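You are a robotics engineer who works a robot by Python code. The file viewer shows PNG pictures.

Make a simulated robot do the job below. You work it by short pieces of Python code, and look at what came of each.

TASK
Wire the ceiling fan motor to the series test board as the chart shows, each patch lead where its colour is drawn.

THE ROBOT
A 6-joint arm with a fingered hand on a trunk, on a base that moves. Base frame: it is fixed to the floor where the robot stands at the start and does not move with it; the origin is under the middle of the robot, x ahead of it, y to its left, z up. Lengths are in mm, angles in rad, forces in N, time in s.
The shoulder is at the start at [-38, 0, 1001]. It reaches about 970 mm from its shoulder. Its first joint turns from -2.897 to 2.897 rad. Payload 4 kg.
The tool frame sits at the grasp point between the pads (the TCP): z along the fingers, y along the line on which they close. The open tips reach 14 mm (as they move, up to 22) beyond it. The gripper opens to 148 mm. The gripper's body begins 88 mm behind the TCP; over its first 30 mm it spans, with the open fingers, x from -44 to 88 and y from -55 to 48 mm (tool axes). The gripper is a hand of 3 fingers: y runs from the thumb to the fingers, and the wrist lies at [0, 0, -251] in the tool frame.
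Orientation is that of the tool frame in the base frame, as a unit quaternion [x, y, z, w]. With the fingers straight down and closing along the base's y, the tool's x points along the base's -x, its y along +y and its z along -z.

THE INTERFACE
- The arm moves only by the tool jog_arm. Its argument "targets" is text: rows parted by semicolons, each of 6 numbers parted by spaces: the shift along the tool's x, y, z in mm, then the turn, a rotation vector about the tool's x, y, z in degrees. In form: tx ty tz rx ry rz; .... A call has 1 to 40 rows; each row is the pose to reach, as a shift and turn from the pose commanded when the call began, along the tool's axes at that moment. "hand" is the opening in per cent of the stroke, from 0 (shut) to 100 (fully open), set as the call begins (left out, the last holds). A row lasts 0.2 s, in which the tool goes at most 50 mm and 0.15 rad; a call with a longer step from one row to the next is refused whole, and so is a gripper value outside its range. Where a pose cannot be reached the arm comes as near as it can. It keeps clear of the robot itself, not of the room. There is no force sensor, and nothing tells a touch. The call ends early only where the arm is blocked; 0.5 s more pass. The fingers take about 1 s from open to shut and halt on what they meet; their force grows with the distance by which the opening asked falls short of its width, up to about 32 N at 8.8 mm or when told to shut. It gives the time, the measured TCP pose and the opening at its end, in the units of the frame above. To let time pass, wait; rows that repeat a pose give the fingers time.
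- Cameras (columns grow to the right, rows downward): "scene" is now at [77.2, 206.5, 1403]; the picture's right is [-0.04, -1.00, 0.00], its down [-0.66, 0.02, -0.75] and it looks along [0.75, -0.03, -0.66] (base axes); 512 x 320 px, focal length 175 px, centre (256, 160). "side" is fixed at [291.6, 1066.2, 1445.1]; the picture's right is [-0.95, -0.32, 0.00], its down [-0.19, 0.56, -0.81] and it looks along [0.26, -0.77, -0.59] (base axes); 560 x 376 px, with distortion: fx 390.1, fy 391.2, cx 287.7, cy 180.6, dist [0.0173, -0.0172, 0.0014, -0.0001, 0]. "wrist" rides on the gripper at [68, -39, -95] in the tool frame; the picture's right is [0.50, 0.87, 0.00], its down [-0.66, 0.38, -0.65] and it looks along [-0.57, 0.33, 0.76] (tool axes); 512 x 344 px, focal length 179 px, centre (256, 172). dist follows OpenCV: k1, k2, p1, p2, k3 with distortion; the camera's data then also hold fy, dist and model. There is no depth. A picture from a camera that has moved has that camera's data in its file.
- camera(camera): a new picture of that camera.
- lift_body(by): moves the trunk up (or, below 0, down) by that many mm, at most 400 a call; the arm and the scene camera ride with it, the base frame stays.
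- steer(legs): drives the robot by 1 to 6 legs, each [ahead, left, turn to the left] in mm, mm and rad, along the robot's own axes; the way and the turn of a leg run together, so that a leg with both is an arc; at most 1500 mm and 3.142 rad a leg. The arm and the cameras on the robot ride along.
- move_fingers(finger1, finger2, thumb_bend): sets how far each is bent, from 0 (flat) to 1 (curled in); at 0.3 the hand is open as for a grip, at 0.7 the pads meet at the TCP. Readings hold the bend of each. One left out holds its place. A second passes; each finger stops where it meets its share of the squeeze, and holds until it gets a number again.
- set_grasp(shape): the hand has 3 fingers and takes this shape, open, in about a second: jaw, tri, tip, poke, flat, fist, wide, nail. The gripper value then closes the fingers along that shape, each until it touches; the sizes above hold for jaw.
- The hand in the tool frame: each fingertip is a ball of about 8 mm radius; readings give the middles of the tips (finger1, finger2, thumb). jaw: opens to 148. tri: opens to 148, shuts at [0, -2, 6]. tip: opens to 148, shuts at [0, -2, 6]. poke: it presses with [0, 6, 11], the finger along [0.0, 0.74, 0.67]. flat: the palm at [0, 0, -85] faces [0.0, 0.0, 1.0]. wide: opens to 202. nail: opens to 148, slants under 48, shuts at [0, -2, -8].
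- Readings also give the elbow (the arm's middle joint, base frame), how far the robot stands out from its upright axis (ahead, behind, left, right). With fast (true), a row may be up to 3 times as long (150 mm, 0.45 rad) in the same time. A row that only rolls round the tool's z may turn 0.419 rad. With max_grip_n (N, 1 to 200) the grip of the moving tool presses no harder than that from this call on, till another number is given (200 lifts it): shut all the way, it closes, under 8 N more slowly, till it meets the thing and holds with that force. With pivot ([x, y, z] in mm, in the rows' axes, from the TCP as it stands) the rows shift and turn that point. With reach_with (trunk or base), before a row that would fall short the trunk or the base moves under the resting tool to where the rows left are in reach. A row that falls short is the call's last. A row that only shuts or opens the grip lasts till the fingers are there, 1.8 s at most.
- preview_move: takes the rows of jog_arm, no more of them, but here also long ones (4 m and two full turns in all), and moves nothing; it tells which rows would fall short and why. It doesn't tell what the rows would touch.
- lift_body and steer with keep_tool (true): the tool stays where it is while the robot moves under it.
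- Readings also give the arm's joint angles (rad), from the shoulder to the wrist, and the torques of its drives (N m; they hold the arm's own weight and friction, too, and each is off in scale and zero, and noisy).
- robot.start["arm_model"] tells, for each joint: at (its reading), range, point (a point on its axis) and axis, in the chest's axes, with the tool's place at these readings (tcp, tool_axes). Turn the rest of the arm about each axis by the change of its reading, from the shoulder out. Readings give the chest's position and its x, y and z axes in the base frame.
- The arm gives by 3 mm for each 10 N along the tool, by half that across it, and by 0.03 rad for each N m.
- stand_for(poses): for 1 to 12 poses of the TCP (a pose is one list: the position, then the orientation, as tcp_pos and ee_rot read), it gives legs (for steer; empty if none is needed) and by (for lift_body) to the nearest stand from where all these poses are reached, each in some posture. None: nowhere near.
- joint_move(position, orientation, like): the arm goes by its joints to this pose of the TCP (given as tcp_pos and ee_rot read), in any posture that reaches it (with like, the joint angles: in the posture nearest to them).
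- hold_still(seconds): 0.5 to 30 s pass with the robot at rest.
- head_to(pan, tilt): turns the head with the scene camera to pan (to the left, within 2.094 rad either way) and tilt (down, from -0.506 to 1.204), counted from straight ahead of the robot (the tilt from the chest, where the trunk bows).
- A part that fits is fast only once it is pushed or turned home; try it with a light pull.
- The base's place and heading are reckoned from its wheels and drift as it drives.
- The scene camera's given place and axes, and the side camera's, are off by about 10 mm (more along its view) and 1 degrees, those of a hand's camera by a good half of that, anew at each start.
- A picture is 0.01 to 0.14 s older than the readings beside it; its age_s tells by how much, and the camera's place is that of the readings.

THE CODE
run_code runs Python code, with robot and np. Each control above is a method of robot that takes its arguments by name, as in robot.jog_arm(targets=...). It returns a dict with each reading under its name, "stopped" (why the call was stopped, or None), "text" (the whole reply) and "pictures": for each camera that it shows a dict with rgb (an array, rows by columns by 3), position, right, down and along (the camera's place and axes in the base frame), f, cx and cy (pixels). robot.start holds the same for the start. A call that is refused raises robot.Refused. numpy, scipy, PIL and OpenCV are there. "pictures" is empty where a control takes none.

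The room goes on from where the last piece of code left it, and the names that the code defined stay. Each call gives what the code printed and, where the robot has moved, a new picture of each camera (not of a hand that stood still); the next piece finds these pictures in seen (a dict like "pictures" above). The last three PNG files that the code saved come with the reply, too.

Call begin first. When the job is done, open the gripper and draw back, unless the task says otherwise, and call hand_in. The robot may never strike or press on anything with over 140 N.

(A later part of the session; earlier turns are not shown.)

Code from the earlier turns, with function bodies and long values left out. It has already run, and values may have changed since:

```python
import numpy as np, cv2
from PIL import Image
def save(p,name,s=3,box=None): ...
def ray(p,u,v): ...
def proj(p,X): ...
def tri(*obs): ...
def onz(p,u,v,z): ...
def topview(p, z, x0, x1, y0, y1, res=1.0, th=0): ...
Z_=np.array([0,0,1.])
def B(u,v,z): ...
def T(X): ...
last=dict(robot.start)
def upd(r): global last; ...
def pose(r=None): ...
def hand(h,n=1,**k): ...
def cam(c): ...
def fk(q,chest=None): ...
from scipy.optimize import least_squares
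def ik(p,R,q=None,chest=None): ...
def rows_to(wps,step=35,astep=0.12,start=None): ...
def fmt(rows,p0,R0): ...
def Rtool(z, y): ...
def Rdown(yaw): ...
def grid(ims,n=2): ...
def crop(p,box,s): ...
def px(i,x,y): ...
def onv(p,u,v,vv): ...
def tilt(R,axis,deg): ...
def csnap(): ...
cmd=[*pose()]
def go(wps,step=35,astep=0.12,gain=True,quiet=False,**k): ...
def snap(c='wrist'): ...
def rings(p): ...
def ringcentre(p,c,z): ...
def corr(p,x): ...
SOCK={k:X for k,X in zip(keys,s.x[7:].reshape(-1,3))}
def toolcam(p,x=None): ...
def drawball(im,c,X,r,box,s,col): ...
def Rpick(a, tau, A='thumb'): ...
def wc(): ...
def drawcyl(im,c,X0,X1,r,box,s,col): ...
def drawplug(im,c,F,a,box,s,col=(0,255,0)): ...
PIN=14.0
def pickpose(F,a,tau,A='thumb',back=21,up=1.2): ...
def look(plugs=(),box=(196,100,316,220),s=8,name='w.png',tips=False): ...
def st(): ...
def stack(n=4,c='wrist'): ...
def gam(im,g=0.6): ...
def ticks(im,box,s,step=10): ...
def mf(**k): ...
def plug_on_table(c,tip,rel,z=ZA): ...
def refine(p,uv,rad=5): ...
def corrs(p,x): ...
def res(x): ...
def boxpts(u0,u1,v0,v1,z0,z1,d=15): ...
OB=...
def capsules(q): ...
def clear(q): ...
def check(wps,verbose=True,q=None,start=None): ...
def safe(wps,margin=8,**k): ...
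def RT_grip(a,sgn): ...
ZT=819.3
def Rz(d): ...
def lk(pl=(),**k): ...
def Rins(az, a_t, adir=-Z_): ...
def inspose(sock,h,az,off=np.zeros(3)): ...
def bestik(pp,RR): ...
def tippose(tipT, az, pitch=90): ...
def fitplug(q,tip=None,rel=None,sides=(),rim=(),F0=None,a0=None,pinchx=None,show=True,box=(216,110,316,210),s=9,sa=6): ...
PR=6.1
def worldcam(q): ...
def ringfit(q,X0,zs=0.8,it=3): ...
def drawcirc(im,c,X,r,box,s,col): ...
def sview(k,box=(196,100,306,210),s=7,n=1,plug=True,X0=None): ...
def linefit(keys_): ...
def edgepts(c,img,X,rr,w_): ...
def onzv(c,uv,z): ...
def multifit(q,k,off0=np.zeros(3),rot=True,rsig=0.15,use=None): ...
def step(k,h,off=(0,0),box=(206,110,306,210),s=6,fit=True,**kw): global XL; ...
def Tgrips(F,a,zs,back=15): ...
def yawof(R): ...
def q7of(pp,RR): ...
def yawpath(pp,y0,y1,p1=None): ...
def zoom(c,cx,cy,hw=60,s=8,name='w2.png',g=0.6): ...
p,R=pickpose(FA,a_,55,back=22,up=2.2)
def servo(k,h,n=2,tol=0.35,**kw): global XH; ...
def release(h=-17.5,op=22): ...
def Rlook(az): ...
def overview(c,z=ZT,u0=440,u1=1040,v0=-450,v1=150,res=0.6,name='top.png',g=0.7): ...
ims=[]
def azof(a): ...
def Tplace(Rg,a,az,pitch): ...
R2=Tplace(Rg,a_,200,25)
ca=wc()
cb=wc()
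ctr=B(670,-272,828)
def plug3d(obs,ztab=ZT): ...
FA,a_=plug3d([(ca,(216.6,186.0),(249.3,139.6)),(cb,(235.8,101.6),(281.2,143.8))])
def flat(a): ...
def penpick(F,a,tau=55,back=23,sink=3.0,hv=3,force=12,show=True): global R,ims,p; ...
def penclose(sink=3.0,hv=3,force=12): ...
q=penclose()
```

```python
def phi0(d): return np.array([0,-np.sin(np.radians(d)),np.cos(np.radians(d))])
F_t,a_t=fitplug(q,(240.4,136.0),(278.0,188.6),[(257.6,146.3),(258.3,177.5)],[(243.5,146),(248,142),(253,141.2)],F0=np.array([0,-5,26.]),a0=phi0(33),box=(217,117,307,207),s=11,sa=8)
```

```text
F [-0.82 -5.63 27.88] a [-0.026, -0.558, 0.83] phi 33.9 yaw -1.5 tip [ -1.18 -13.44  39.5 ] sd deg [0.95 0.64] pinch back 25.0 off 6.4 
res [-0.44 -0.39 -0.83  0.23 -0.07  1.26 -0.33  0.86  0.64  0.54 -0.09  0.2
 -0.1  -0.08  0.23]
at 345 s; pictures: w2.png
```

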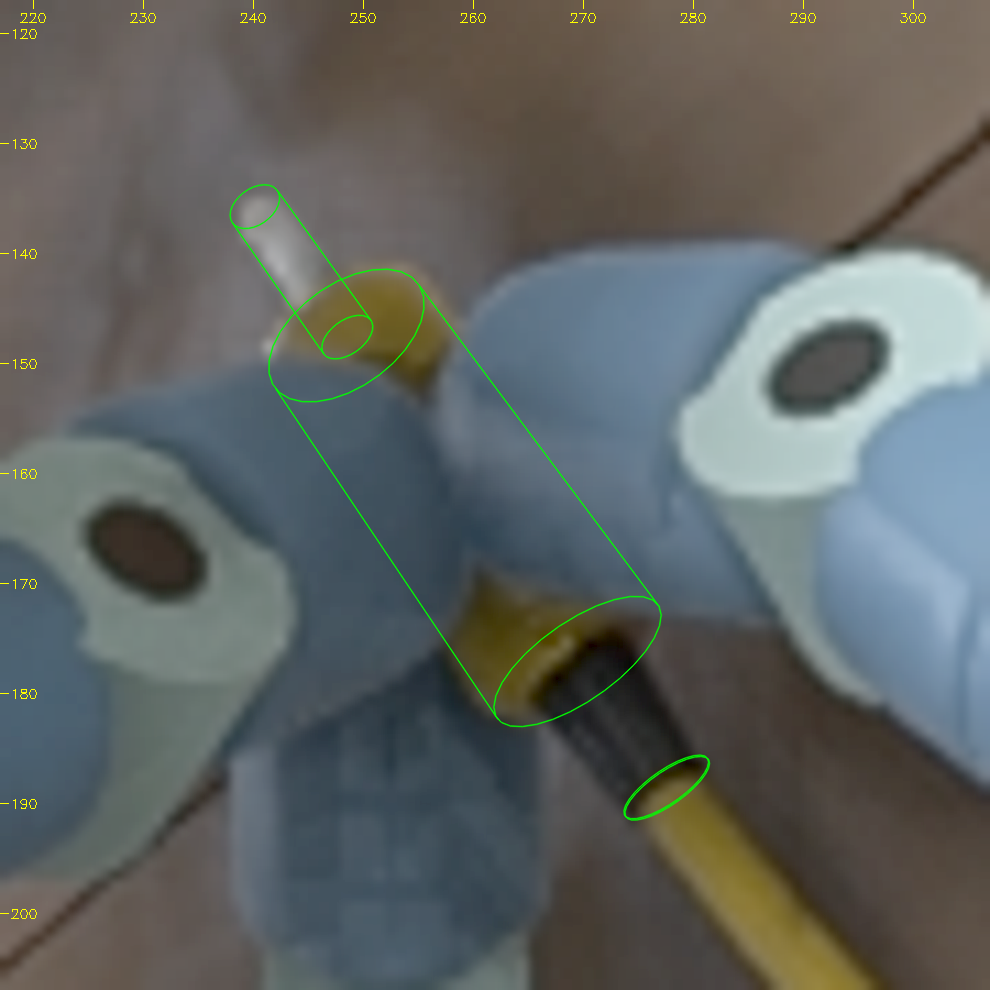

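```python
def addplug(k): OB['plug_'+k]=np.array([T(SOCK[k])+[r*np.cos(t),r*np.sin(t),z] for z,r in ((5,6),(15,6),(28,6),(38,3),(46,2)) for t in np.linspace(0,6.28,8)])
addplug('NEUTRAL')
def leans(k,h=-16,azs=range(0,360,15),mn=-3):
    for az in azs:
        qs=bestik(*inspose(SOCK[k],h,az))
        if qs:
            cl=clear(qs[0]);m=sorted(cl,key=lambda k:cl[k][0])[:2]
            if cl[m[0]][0]>mn: print(k,az,[np.round(q[[3,4,5,6]],2).tolist() for q in qs],[(n,cl[n]) for n in m])
leans('uf25')
```

```text
uf25 60 [[0.81, -0.42, 1.65, 2.56]] [('backwall', (17, 'wrist')), ('plug_NEUTRAL', (24, 'f30'))]
uf25 75 [[1.04, -0.52, 1.46, 2.43]] [('bulb', (24, 'palm')), ('plug_NEUTRAL', (29, 'f30'))]
uf25 90 [[1.25, -0.63, 1.28, 2.32]] [('bulb', (22, 'cam')), ('plug_NEUTRAL', (34, 'f30'))]
uf25 135 [[1.78, -1.04, 0.72, 2.07]] [('chart', (-1, 'wrist')), ('bulb', (20, 'cam'))]
uf25 225 [[1.94, 1.25, 0.44, -1.88]] [('chart', (-2, 'wrist')), ('plug_NEUTRAL', (14, 'f150'))]
uf25 240 [[1.82, 1.04, 0.63, -1.92]] [('plug_NEUTRAL', (14, 'f270')), ('chart', (28, 'wrist'))]
uf25 255 [[1.67, 0.87, 0.82, -1.99]] [('plug_NEUTRAL', (2, 'f270')), ('chart', (51, 'fore'))]
uf25 300 [[1.11, 0.5, 1.39, -2.29]] [('plug_NEUTRAL', (2, 'f270')), ('backwall', (18, 'wrist'))]
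at 345 s; pictures: none, as the robot has not moved
```

```python
AZ=90;K='uf25'
wps=[(cmd[0]+Z_*60,cmd[1].copy()),tippose((730,-250,950),185,45),tippose((830,-150,970),130,60),tippose((850,-20,975),AZ,80),inspose(SOCK[K],85,AZ),inspose(SOCK[K],25,AZ)]
check(wps);safe(wps,step=20,astep=0.08);st()
def arrive(K,h=10):
    safe(inspose(SOCK[K],h,AZ),step=5)
    q=stack(3);zoom(q,258,158,45,11)
    X,c,x=multifit(q,K,rsig=0.06);return q,X
q,X=arrive(K)
```

```text
ik err 0.0 lim 0.25 [-0.43, 0.75, 0.0, 1.24, -0.62, 1.34, 2.28] {'chart': (34, 'fore'), 'bulb': (42, 'cam'), 'plug_NEUTRAL': (43, 'f30')}
cmd [859.68 106.87 946.17] read-cmd [ 1.21 -1.4   0.23] [ 0.05 -0.22 -0.16] q [-0.43, 0.75, 0.0, 1.23, -0.62, 1.34, 2.29] w 12.0
12.0 [0.69, 0.69, 0.68] [[10.0, 2.7, 4.0], [-11.3, 2.9, 3.2], [-0.1, -5.4, 1.9]] [-0.09, -20.9, 0.25, -9.15, -0.6, 0.35, 0.03]
cmd [859.68 106.87 931.17] read-cmd [ 0.52 -0.98 -0.07] [ 0.16 -0.25 -0.16] q [-0.43, 0.77, 0.0, 1.24, -0.62, 1.31, 2.3] w 12.0
off [-1.16 -1.74  0.8 ] rot [ 0.18 -0.23  0.05] r 10.16 {'LAMP': 59, 'uf4': 59, 'uf25': 59, 'NEUTRAL': 45} inl 0.99
at 357 s; pictures: scene, wrist, side, w2.png
```

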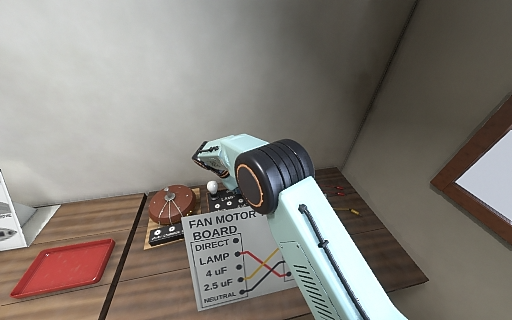

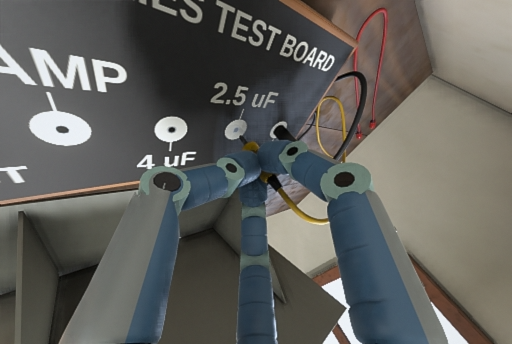

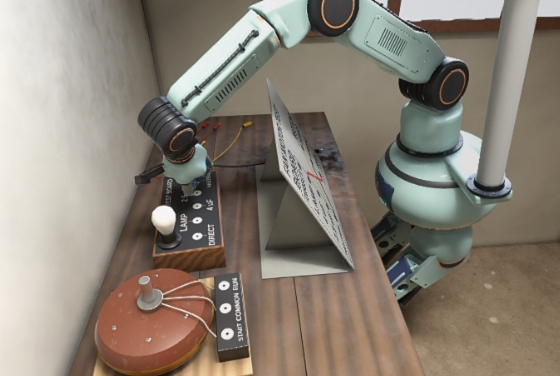

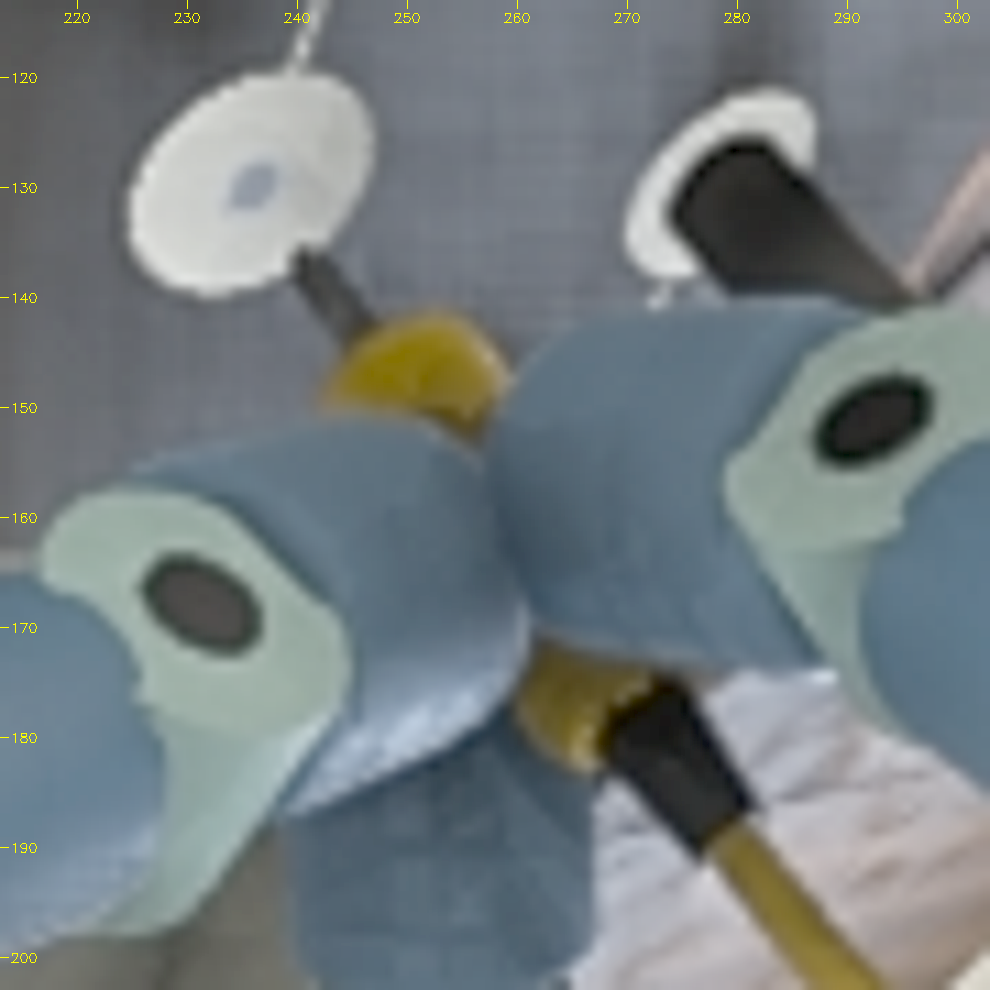

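```python
PR=6.3
F_t,a_t=fitplug(q,(240.5,136.0),(279.3,189.0),[(258.6,146.6),(260.2,177.8)],[(244,146.2),(248,142.6),(253,141.5)],show=False,sa=4)
XH=X.copy();ims=[];bx=(216,110,296,200)
def track(K,h,gain=0.6):
    global XH
    q=step(K,h,box=bx,s=7);XH=XH+(XL-XH)*gain;return q
for h in (5,3): q=track(K,h)
ims=[]
for h in (1.5,-0.5,-3): q=track(K,h,0.4)
Image.fromarray(grid(ims,3)).save('w2.png')
```

```text
F [-0.88 -5.11 28.09] a [-0.016, -0.585, 0.811] phi 35.8 yaw -0.9 tip [ -1.11 -13.3   39.44] sd deg [0.99 0.65] pinch back 24.5 off 7.9 
res [-0.25 -0.32 -0.15 -0.41 -0.22 -0.4   0.04  0.77  0.04  0.36 -0.5  -0.08
 -0.01  0.07  0.03]
h 5 off [-0.58 -2.02  0.12] rot [ 0.04 -0.17  0.14] r 10.14 {'LAMP': 59, 'uf4': 59, 'uf25': 56, 'NEUTRAL': 46} inl 1.00
    tip-hole [-0.59  0.28  5.68] [[10.0, 2.7, 4.0], [-11.3, 2.9, 3.2], [-0.1, -5.4, 1.9]] [-21.1, -9.35, 0.49]
h 3 off [-0.98 -0.87  0.36] rot [ 0.03 -0.22  0.13] r 10.14 {'LAMP': 59, 'uf4': 59, 'uf25': 55, 'NEUTRAL': 45} inl 0.99
    tip-hole [ 0.16 -1.04  3.03] [[10.0, 2.7, 4.0], [-11.3, 2.9, 3.2], [-0.1, -5.4, 1.9]] [-21.09, -9.18, 0.39]
h 1.5 off [-0.33 -1.52  0.86] rot [ 0.   -0.23  0.17] r 10.13 {'LAMP': 59, 'uf4': 60, 'uf25': 54, 'NEUTRAL': 44} inl 1.00
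    tip-hole [-0.58  0.24  1.01] [[10.0, 2.7, 4.0], [-11.3, 2.9, 3.2], [-0.1, -5.4, 1.9]] [-21.26, -8.9, 0.41]
h -0.5 off [-0.28 -2.61  0.13] rot [ 0.02 -0.22  0.12] r 10.13 {'LAMP': 59, 'uf4': 60, 'uf25': 55, 'NEUTRAL': 36} inl 1.00
    tip-hole [-0.39  1.23 -0.07] [[10.0, 2.7, 4.0], [-11.3, 2.9, 3.2], [-0.1, -5.4, 1.9]] [-21.13, -9.37, 0.51]
h -3 off [-0.06 -3.36 -0.78] rot [-0.05 -0.19  0.13] r 10.13 {'LAMP': 59, 'uf4': 59, 'uf25': 55, 'NEUTRAL': 35} inl 1.00
    tip-hole [-0.46  1.48 -1.83] [[10.0, 2.7, 4.0], [-11.3, 2.9, 3.2], [-0.1, -5.4, 1.9]] [-18.87, -8.08, 0.07]
at 361 s; pictures: scene, wrist, side, w2.png
```

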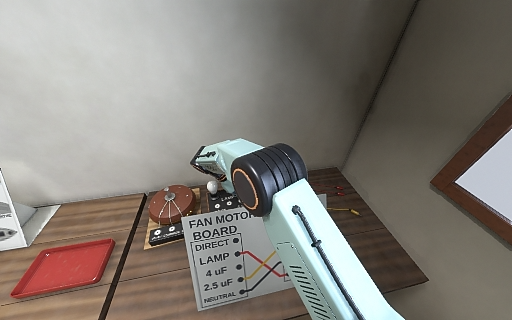

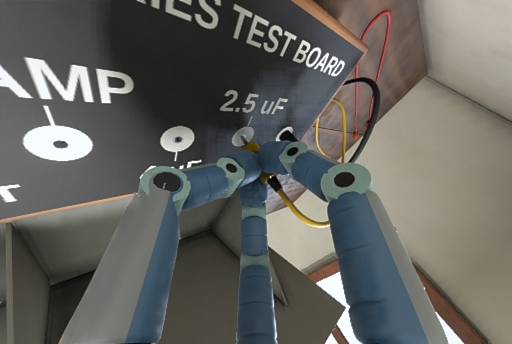

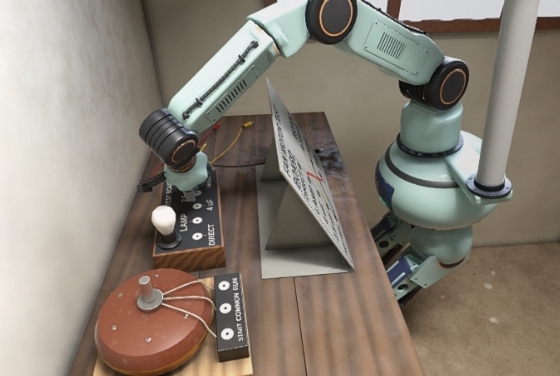

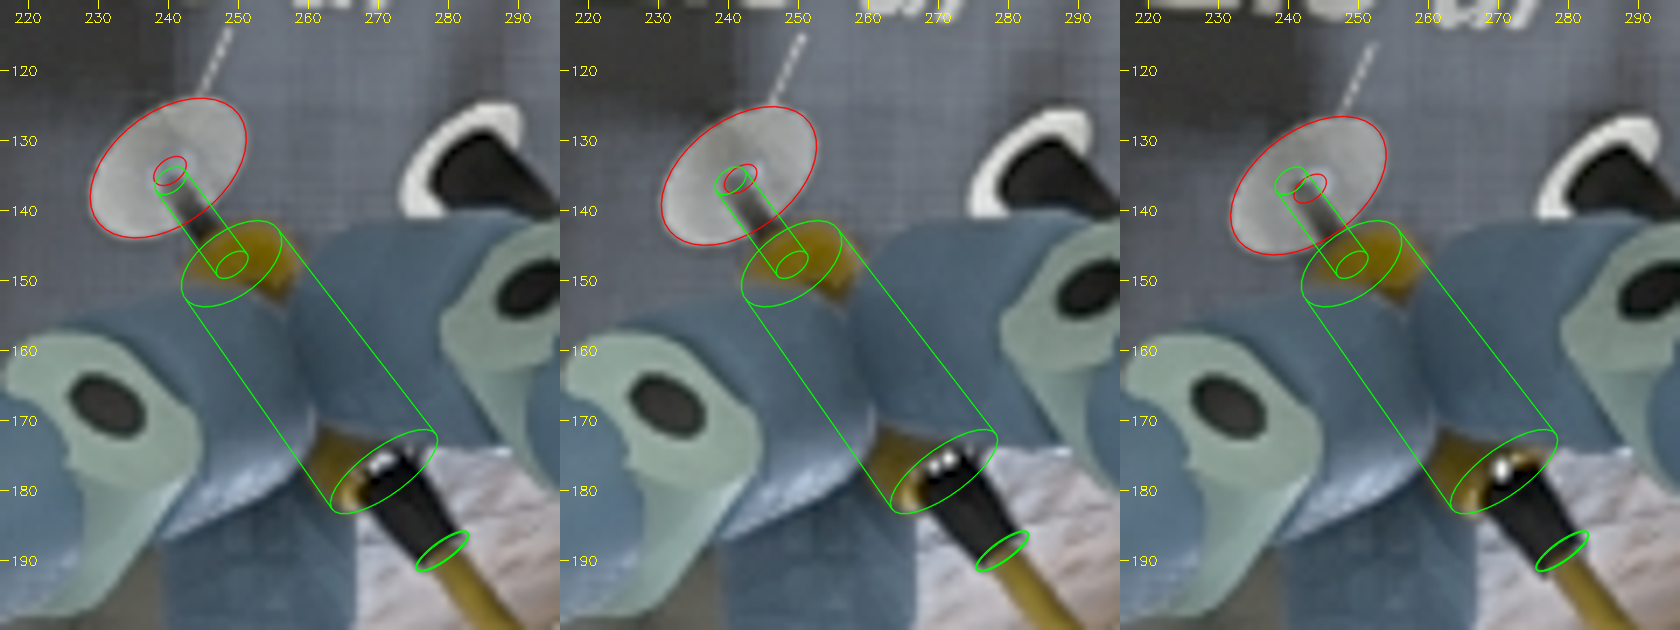

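```python
XH[:2]=XL[:2];XH[2]=SOCK[K][2]+0.3;ims=[]
q=step(K,0.5,box=bx,s=7)
e=XL-XH
if np.linalg.norm(e[:2])>0.6: XH[:2]+=e[:2]*0.7;q=step(K,0.5,box=bx,s=7);ims.pop(0)
for h in (-1.5,-3.5): q=step(K,h,box=bx,s=7)
Image.fromarray(grid(ims,3)).save('w2.png')
```

```text
h 0.5 off [ 0.92 -2.52  0.92] rot [ 0.01 -0.21  0.13] r 10.12 {'LAMP': 59, 'uf4': 60, 'uf25': 55, 'NEUTRAL': 37} inl 1.00
    tip-hole [-0.98 -0.83 -0.12] [[10.0, 2.7, 4.0], [-11.3, 2.9, 3.2], [-0.1, -5.4, 1.9]] [-20.75, -9.53, 0.51]
h 0.5 off [ 0.28 -2.83  0.83] rot [-0.   -0.2   0.14] r 10.13 {'LAMP': 59, 'uf4': 59, 'uf25': 54, 'NEUTRAL': 35} inl 1.00
    tip-hole [ 0.35  0.06 -0.03] [[10.0, 2.7, 4.0], [-11.3, 2.9, 3.2], [-0.1, -5.4, 1.9]] [-20.99, -9.26, 0.43]
h -1.5 off [-0.44 -2.64  0.22] rot [ 0.02 -0.17  0.1 ] r 10.14 {'LAMP': 59, 'uf4': 60, 'uf25': 54, 'NEUTRAL': 34} inl 1.00
    tip-hole [ 1.07 -0.14 -1.42] [[10.0, 2.7, 4.0], [-11.3, 2.9, 3.2], [-0.1, -5.4, 1.9]] [-20.79, -9.46, 0.35]
h -3.5 off [-0.02 -2.64  0.4 ] rot [-0.03 -0.21  0.15] r 10.13 {'LAMP': 59, 'uf4': 59, 'uf25': 48, 'NEUTRAL': 32} inl 1.00
    tip-hole [ 0.64 -0.13 -3.6 ] [[10.0, 2.7, 4.0], [-11.3, 2.9, 3.2], [-0.1, -5.4, 1.9]] [-20.83, -9.22, 0.13]
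at 364 s; pictures: scene, wrist, side, w2.png
```

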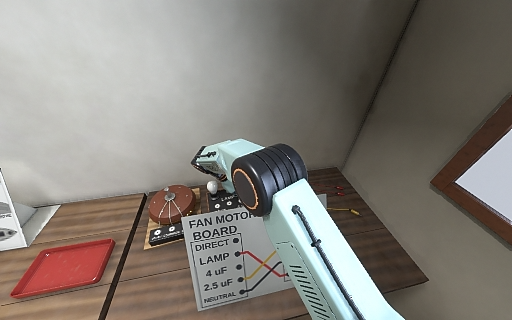

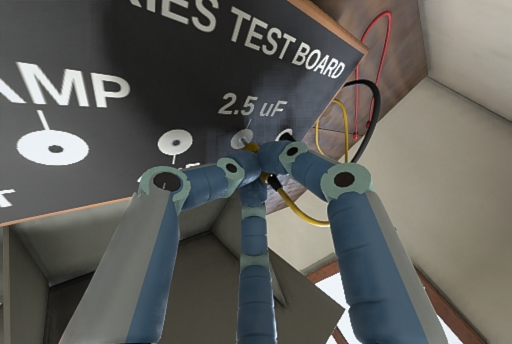

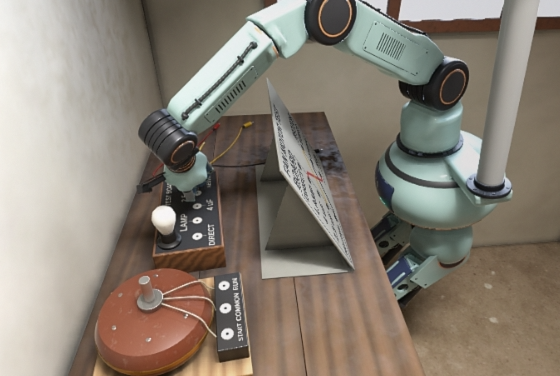

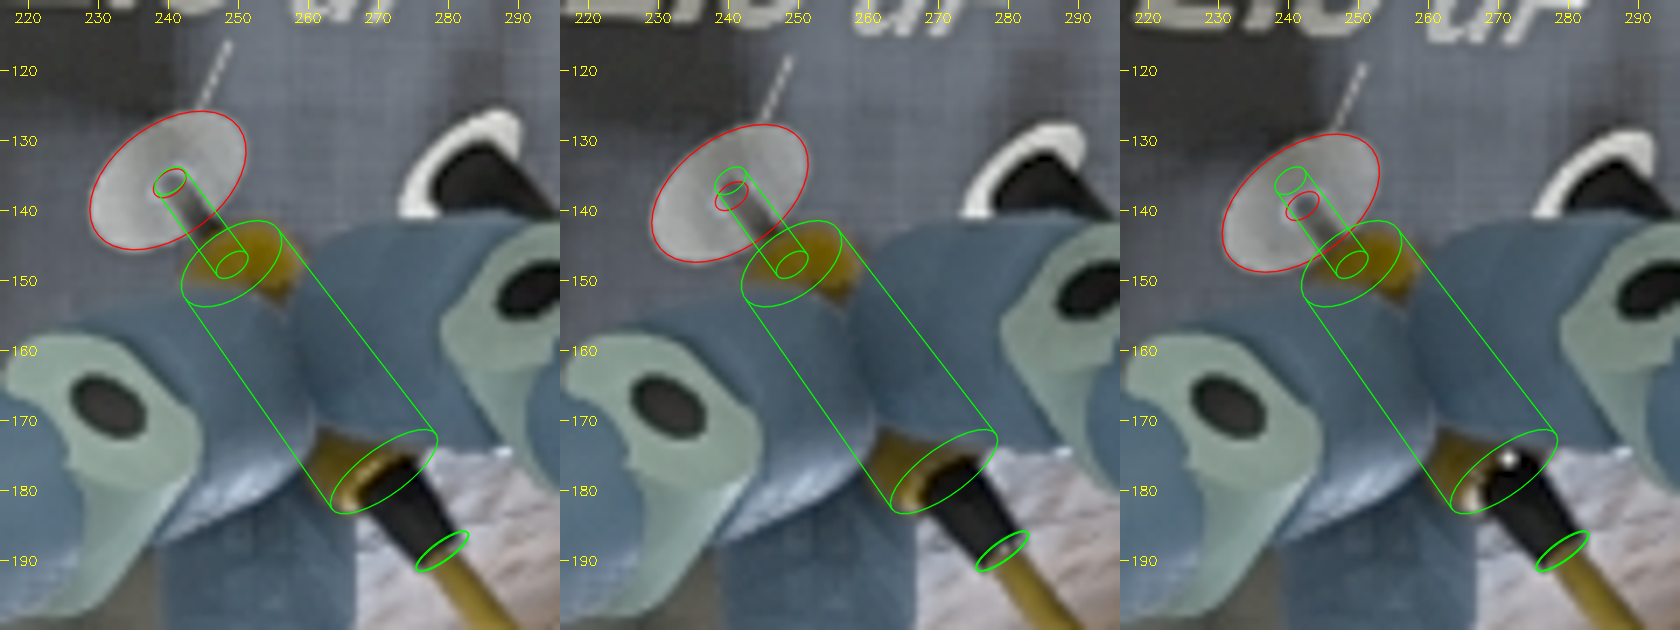

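```python
ims=[];XH=XH+B(-0.3,0,0)
for h in (-6,-8.5,-11): q=step(K,h,box=bx,s=7)
Image.fromarray(grid(ims,3)).save('w2.png')
```

```text
h -6 off [ 0.07 -2.67 -0.45] rot [-0.04 -0.16  0.14] r 10.13 {'LAMP': 59, 'uf4': 59, 'uf25': 51, 'NEUTRAL': 30} inl 0.99
    tip-hole [ 0.26 -0.11 -5.25] [[10.0, 2.7, 4.0], [-11.3, 2.9, 3.2], [-0.1, -5.4, 1.9]] [-20.23, -8.64, 0.09]
h -8.5 off [-0.24 -2.19 -0.8 ] rot [-0.08 -0.13  0.17] r 10.12 {'LAMP': 59, 'uf4': 59, 'uf25': 33, 'NEUTRAL': 29} inl 1.00
    tip-hole [ 0.57 -0.58 -7.4 ] [[10.0, 2.7, 4.0], [-11.3, 2.9, 3.2], [-0.1, -5.4, 1.9]] [-19.88, -8.83, -0.01]
h -11 off [ 0.18 -2.4  -1.79] rot [-0.04 -0.16  0.14] r 10.13 {'LAMP': 59, 'uf4': 59, 'uf25': 24, 'NEUTRAL': 28} inl 1.00
    tip-hole [ 0.15 -0.37 -8.91] [[10.0, 2.7, 4.0], [-11.3, 2.9, 3.2], [-0.1, -5.4, 1.9]] [-19.33, -7.84, -0.08]
at 366 s; pictures: scene, wrist, side, w2.png
```

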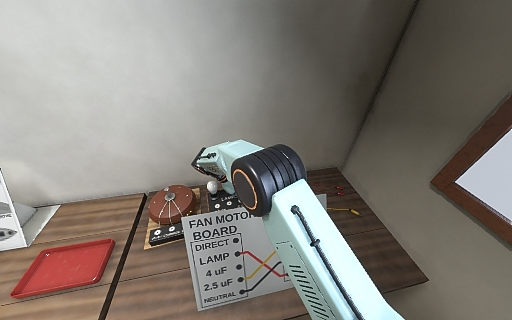

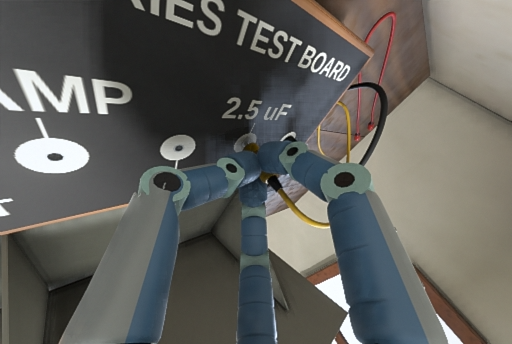

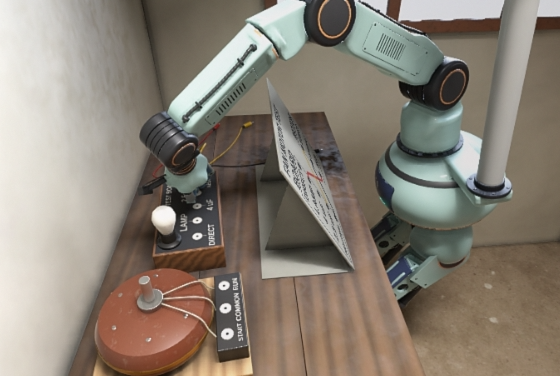

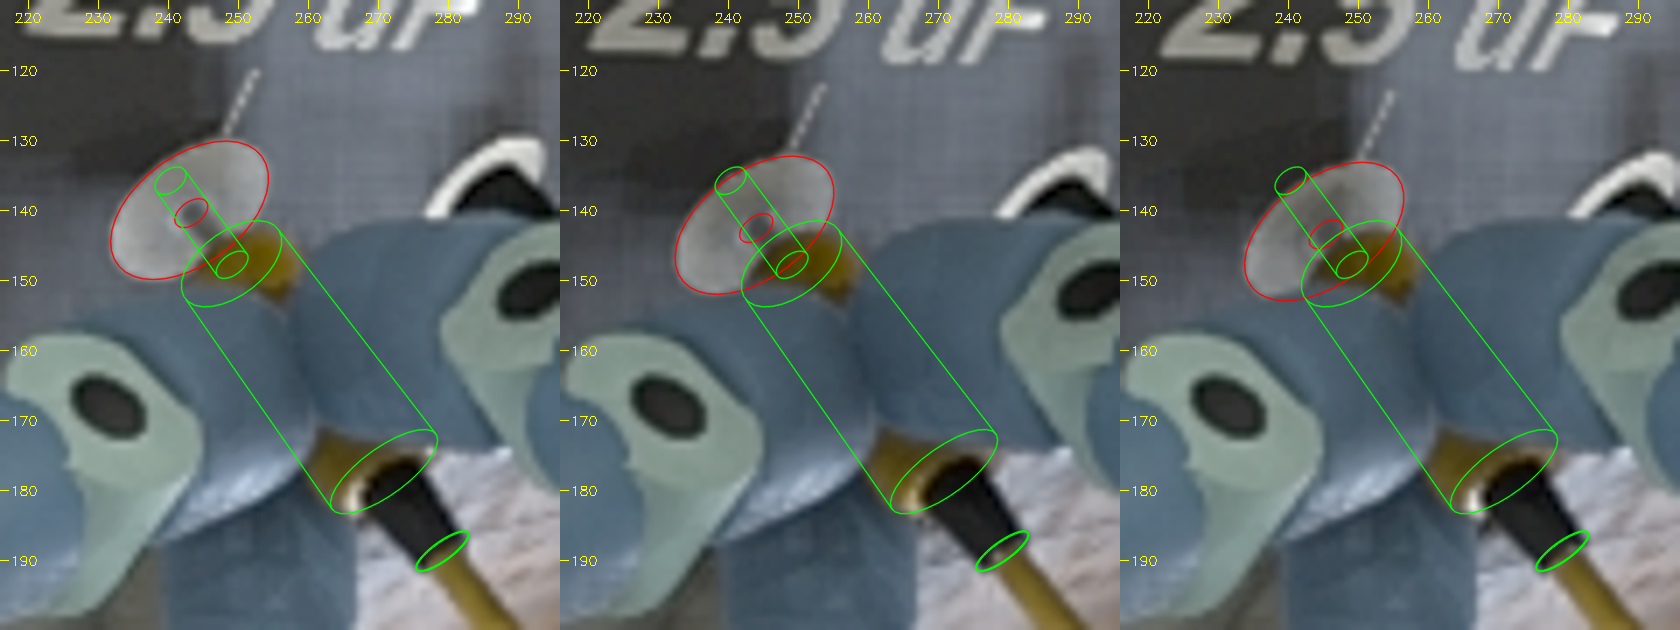

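```python
ims=[]
for h in (-13.5,-16,-18): q=step(K,h,box=bx,s=7)
Image.fromarray(grid(ims,3)).save('w2.png');print(clear(np.array(last['joint angles'])))
```

```text
h -13.5 off [-0.08 -2.91 -2.11] rot [-0.11 -0.17  0.17] r 10.15 {'LAMP': 59, 'uf4': 59, 'NEUTRAL': 24} inl 0.99
    tip-hole [  0.4    0.13 -11.09] [[10.0, 2.7, 4.0], [-11.3, 2.9, 3.2], [-0.1, -5.4, 1.9]] [-17.57, -6.72, -0.49]
h -16 off [-0.48 -2.51 -2.16] rot [-0.21 -0.21  0.17] r 10.15 {'LAMP': 59, 'uf4': 59, 'NEUTRAL': 22} inl 1.00
    tip-hole [  0.81  -0.26 -13.54] [[10.1, 1.6, 4.4], [-11.0, 4.1, 3.8], [-0.1, -5.4, 1.9]] [-17.28, -7.0, -0.83]
h -18 off [-0.15 -2.98 -2.26] rot [-0.19 -0.16  0.13] r 10.13 {'LAMP': 59, 'uf4': 60, 'NEUTRAL': 20} inl 0.99
    tip-hole [  0.48   0.21 -15.44] [[10.1, 1.6, 4.4], [-11.0, 4.1, 3.8], [-0.1, -5.4, 1.9]] [-17.81, -7.0, -0.67]
{'chart': (52, 'fore'), 'bulb': (19, 'cam'), 'shaft': (140, 'wrist'), 'motor': (133, 'cam'), 'plug_NEUTRAL': (35, 'f30'), 'backwall': (65, 'cam'), 'rightwall': (357, 'upper')}
at 369 s; pictures: scene, wrist, side, w2.png
```

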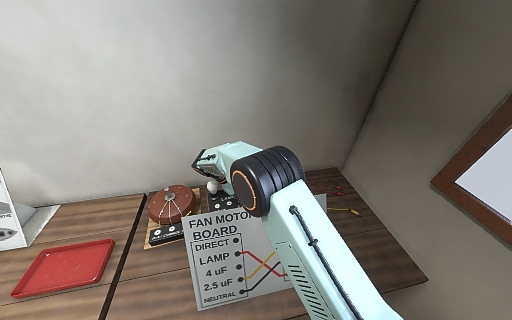

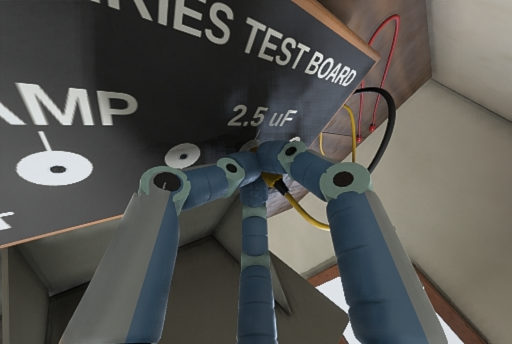

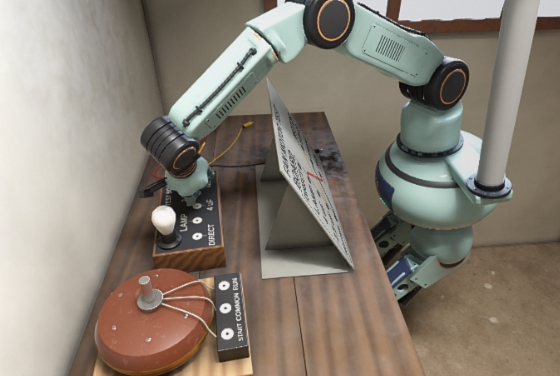

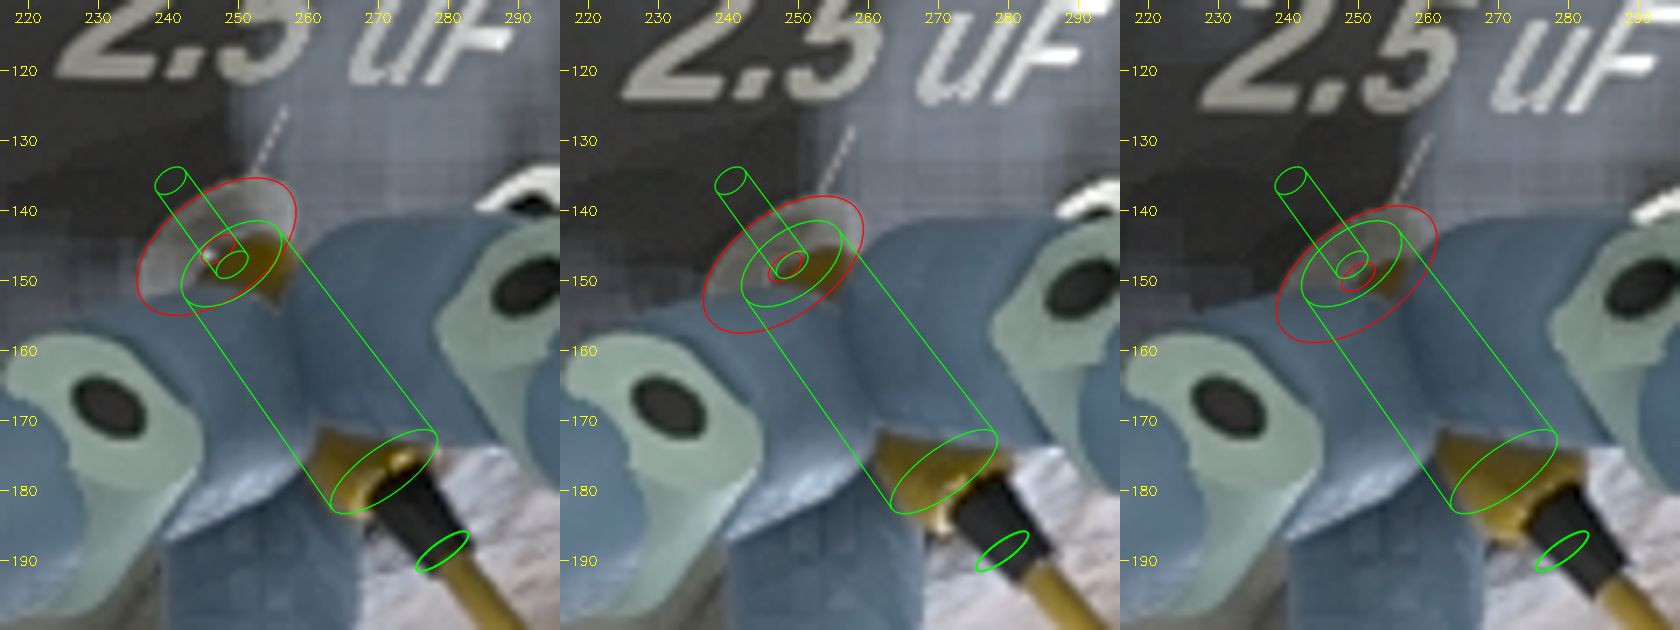

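```python
def regrip(K,depth,phi=12,s=22,az=None):
    global F_t,a_t,XH,AZ,ims
    hand(19,4);a_t=phi0(phi);F_t=np.array([0,0.3,6])+s*a_t
    if az is not None: AZ=az
    XH[2]=SOCK[K][2]+0.3
    w=inspose(XH,-depth,AZ);check(w);safe(w,step=3,astep=0.05,margin=0,gain=False,quiet=True);ims=[]
    return step(K,-depth,box=(216,110,296,215),s=8)
q=regrip(K,9.5)
Image.fromarray(ims[0]).save('w2.png')
```

```text
ik err 0.0 lim 0.74 [-0.27, 0.65, 0.0, 1.41, -0.29, 1.01, 1.99] {'bulb': (29, 'cam'), 'plug_NEUTRAL': (23, 'f30')}
h -9.5 off [-1.1  -2.07  0.1 ] rot [-0.02 -0.13 -0.06] r 10.16 {'LAMP': 59, 'uf4': 59, 'uf25': 23} inl 1.00
    tip-hole [ 1.43 -0.71 -9.3 ] [[19.3, 11.2, 6.2], [-19.0, 11.2, 6.3], [0.0, -22.2, 6.3]] [-19.38, -9.42, 0.14]
at 376 s; pictures: scene, wrist, side, w2.png
```

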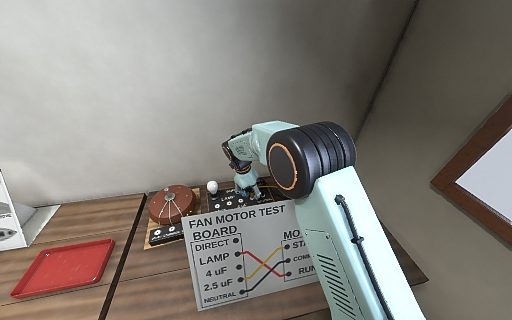

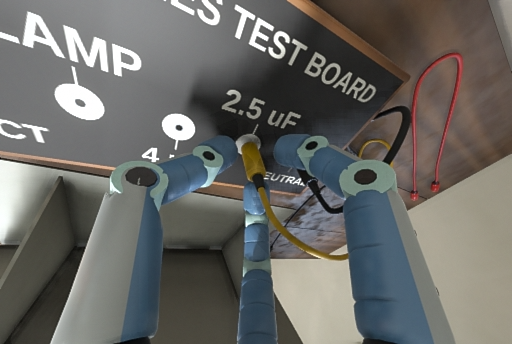

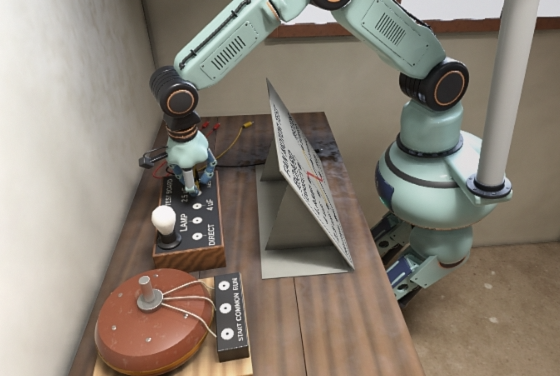

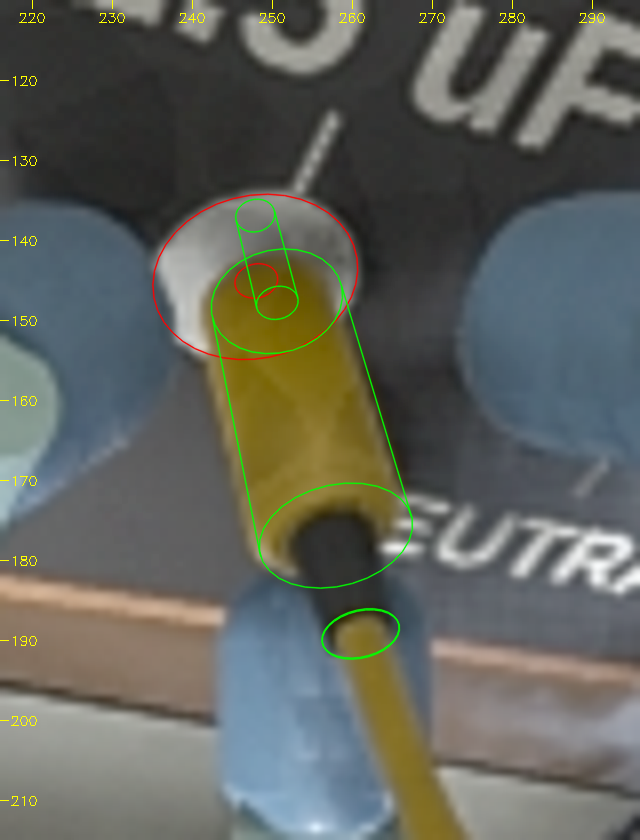

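```python
def pushhome(K,depth,hs=(-12,-14.5,-17,-19,-21),fmax=13):
    global ims
    XH[:2]+=(XL-XH)[:2]*0.7;ims=[]
    q=step(K,-depth,box=bx,s=6);t0=np.array(last['joint torques']);lever=np.linalg.norm((cmd[0]-fk(last['joint angles'])[2][1])[:2])/1000
    hand(2,4,max_grip_n=20);st();ims=[];q=step(K,-depth,box=bx,s=6)
    for h in hs:
        q=step(K,h,box=bx,s=6);f=(last['joint torques'][1]-t0[1])/lever;print('   force ~%.0f N'%f)
        if f>fmax: break
    Image.fromarray(grid(ims,3)).save('w2.png');return h
h=pushhome(K,9.5)
```

```text
h -9.5 off [-0.94 -2.91  0.05] rot [-0.01 -0.15 -0.02] r 10.17 {'LAMP': 59, 'uf4': 59, 'uf25': 25} inl 1.00
    tip-hole [ 0.27  0.63 -9.25] [[19.3, 11.2, 6.2], [-19.0, 11.2, 6.3], [0.0, -22.2, 6.3]] [-19.5, -9.1, 0.15]
9.7 [0.68, 0.69, 0.67] [[9.6, 5.2, 4.2], [-10.5, 6.1, 5.0], [0.1, -10.7, 6.1]] [1.51, -22.11, 0.17, -10.35, -0.85, 0.35, 0.03]
h -9.5 off [-1.04 -2.46  0.42] rot [-0.01 -0.14  0.04] r 10.19 {'LAMP': 59, 'uf4': 59} inl 1.00
    tip-hole [ 0.37  0.18 -9.62] [[9.6, 5.2, 4.2], [-10.5, 6.1, 5.0], [0.1, -10.7, 6.1]] [-21.93, -10.44, 0.34]
h -12 off [-0.42 -2.91 -1.55] rot [-0.01 -0.14  0.03] r 10.18 {'LAMP': 59, 'uf4': 59} inl 1.00
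    tip-hole [ -0.25   0.63 -10.15] [[9.6, 6.8, 5.1], [-10.5, 6.1, 5.0], [0.1, -10.7, 6.1]] [-18.37, -7.96, 0.33]
   force ~2 N
h -14.5 off [-0.42 -3.07 -3.62] rot [-0.05 -0.13 -0.04] r 10.19 {'LAMP': 59, 'uf4': 59} inl 1.00
    tip-hole [ -0.26   0.8  -10.58] [[9.6, 6.8, 5.1], [-10.5, 6.1, 5.0], [-0.2, -10.2, 5.7]] [-16.5, -6.94, 0.24]
   force ~5 N
h -17 off [-0.41 -2.85 -5.04] rot [-0.02 -0.12  0.01] r 10.18 {'LAMP': 59, 'uf4': 59} inl 1.00
    tip-hole [ -0.26   0.58 -11.66] [[9.6, 6.8, 5.1], [-10.5, 6.1, 5.0], [-0.2, -10.2, 5.7]] [-15.05, -5.03, 0.16]
   force ~8 N
h -19 off [-0.5  -3.32 -6.36] rot [-0.02 -0.12  0.02] r 10.19 {'LAMP': 59, 'uf4': 59} inl 1.00
    tip-hole [ -0.17   1.04 -12.34] [[9.6, 6.8, 5.1], [-10.5, 6.1, 5.0], [-0.2, -10.2, 5.7]] [-14.29, -5.4, 0.11]
   force ~9 N
h -21 off [-0.37 -3.51 -4.76] rot [-0.07 -0.13 -0.06] r 10.19 {'LAMP': 59, 'uf4': 59} inl 1.00
    tip-hole [ -0.3    1.23 -15.94] [[9.6, 6.8, 5.1], [-10.5, 6.1, 5.0], [-0.2, -10.2, 5.7]] [-15.62, -5.72, 0.06]
   force ~7 N
at 382 s; pictures: scene, wrist, side, w2.png
```

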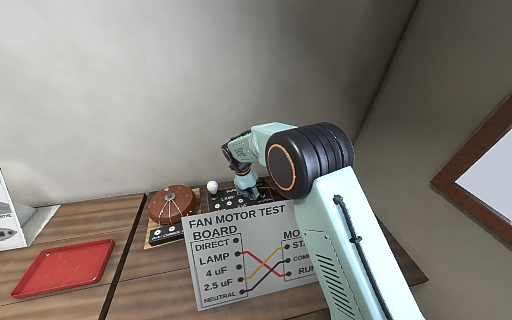

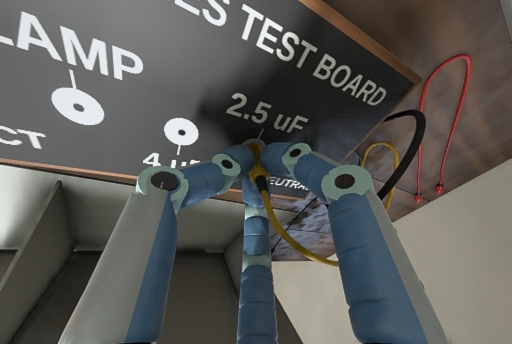

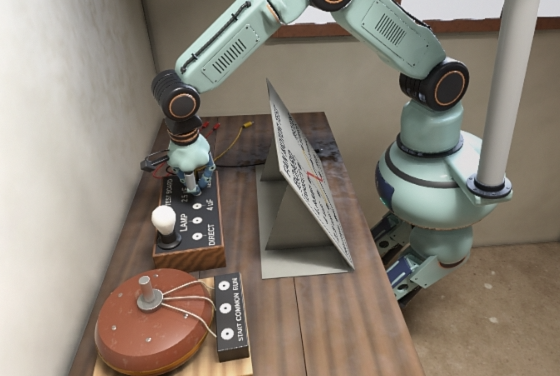

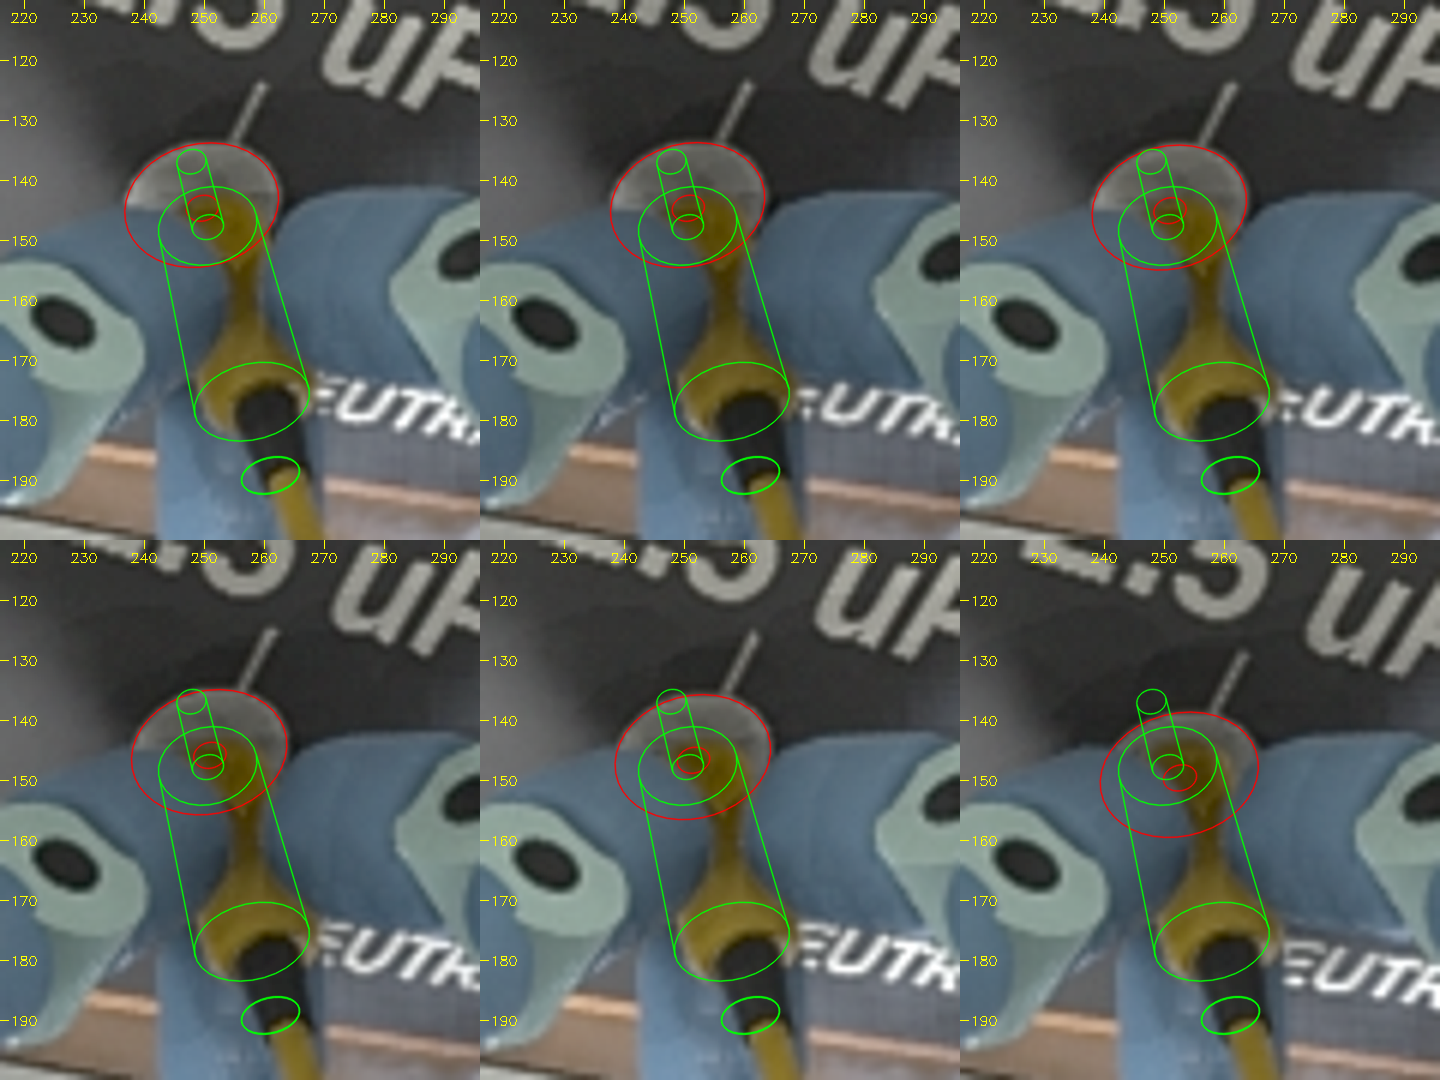

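```python
ims=[]
for h in (-23,-25): q=step(K,h,box=bx,s=6)
release(-16.5)
addplug('uf25')
c0=wc();save(c0,'w.png',3);s=stack(3,'side');zoom(s,205,160,60,8,'s.png',0.7)
```

```text
h -23 off [-0.46 -3.51 -6.16] rot [-0.02 -0.15 -0.01] r 10.19 {'LAMP': 59, 'uf4': 59} inl 1.00
    tip-hole [ -0.22   1.23 -16.54] [[9.6, 6.8, 5.1], [-10.5, 6.1, 5.0], [-0.2, -10.2, 5.7]] [-12.74, -3.74, 0.34]
h -25 off [-0.51 -3.44 -8.04] rot [-0.05 -0.15 -0.02] r 10.18 {'LAMP': 59, 'uf4': 59} inl 1.00
    tip-hole [ -0.17   1.16 -16.66] [[9.6, 6.8, 5.1], [-10.5, 6.1, 5.0], [-0.2, -10.2, 5.7]] [-11.88, -1.92, 0.36]
cmd [858.44 120.28 986.49] read-cmd [-1.74 -0.21 -1.29] [ 0.   -0.13 -0.05] q [-0.32, 0.57, 0.0, 1.32, -0.27, 1.18, 2.0] w 33.0
at 389 s; pictures: scene, wrist, side, w.png, s.png
```

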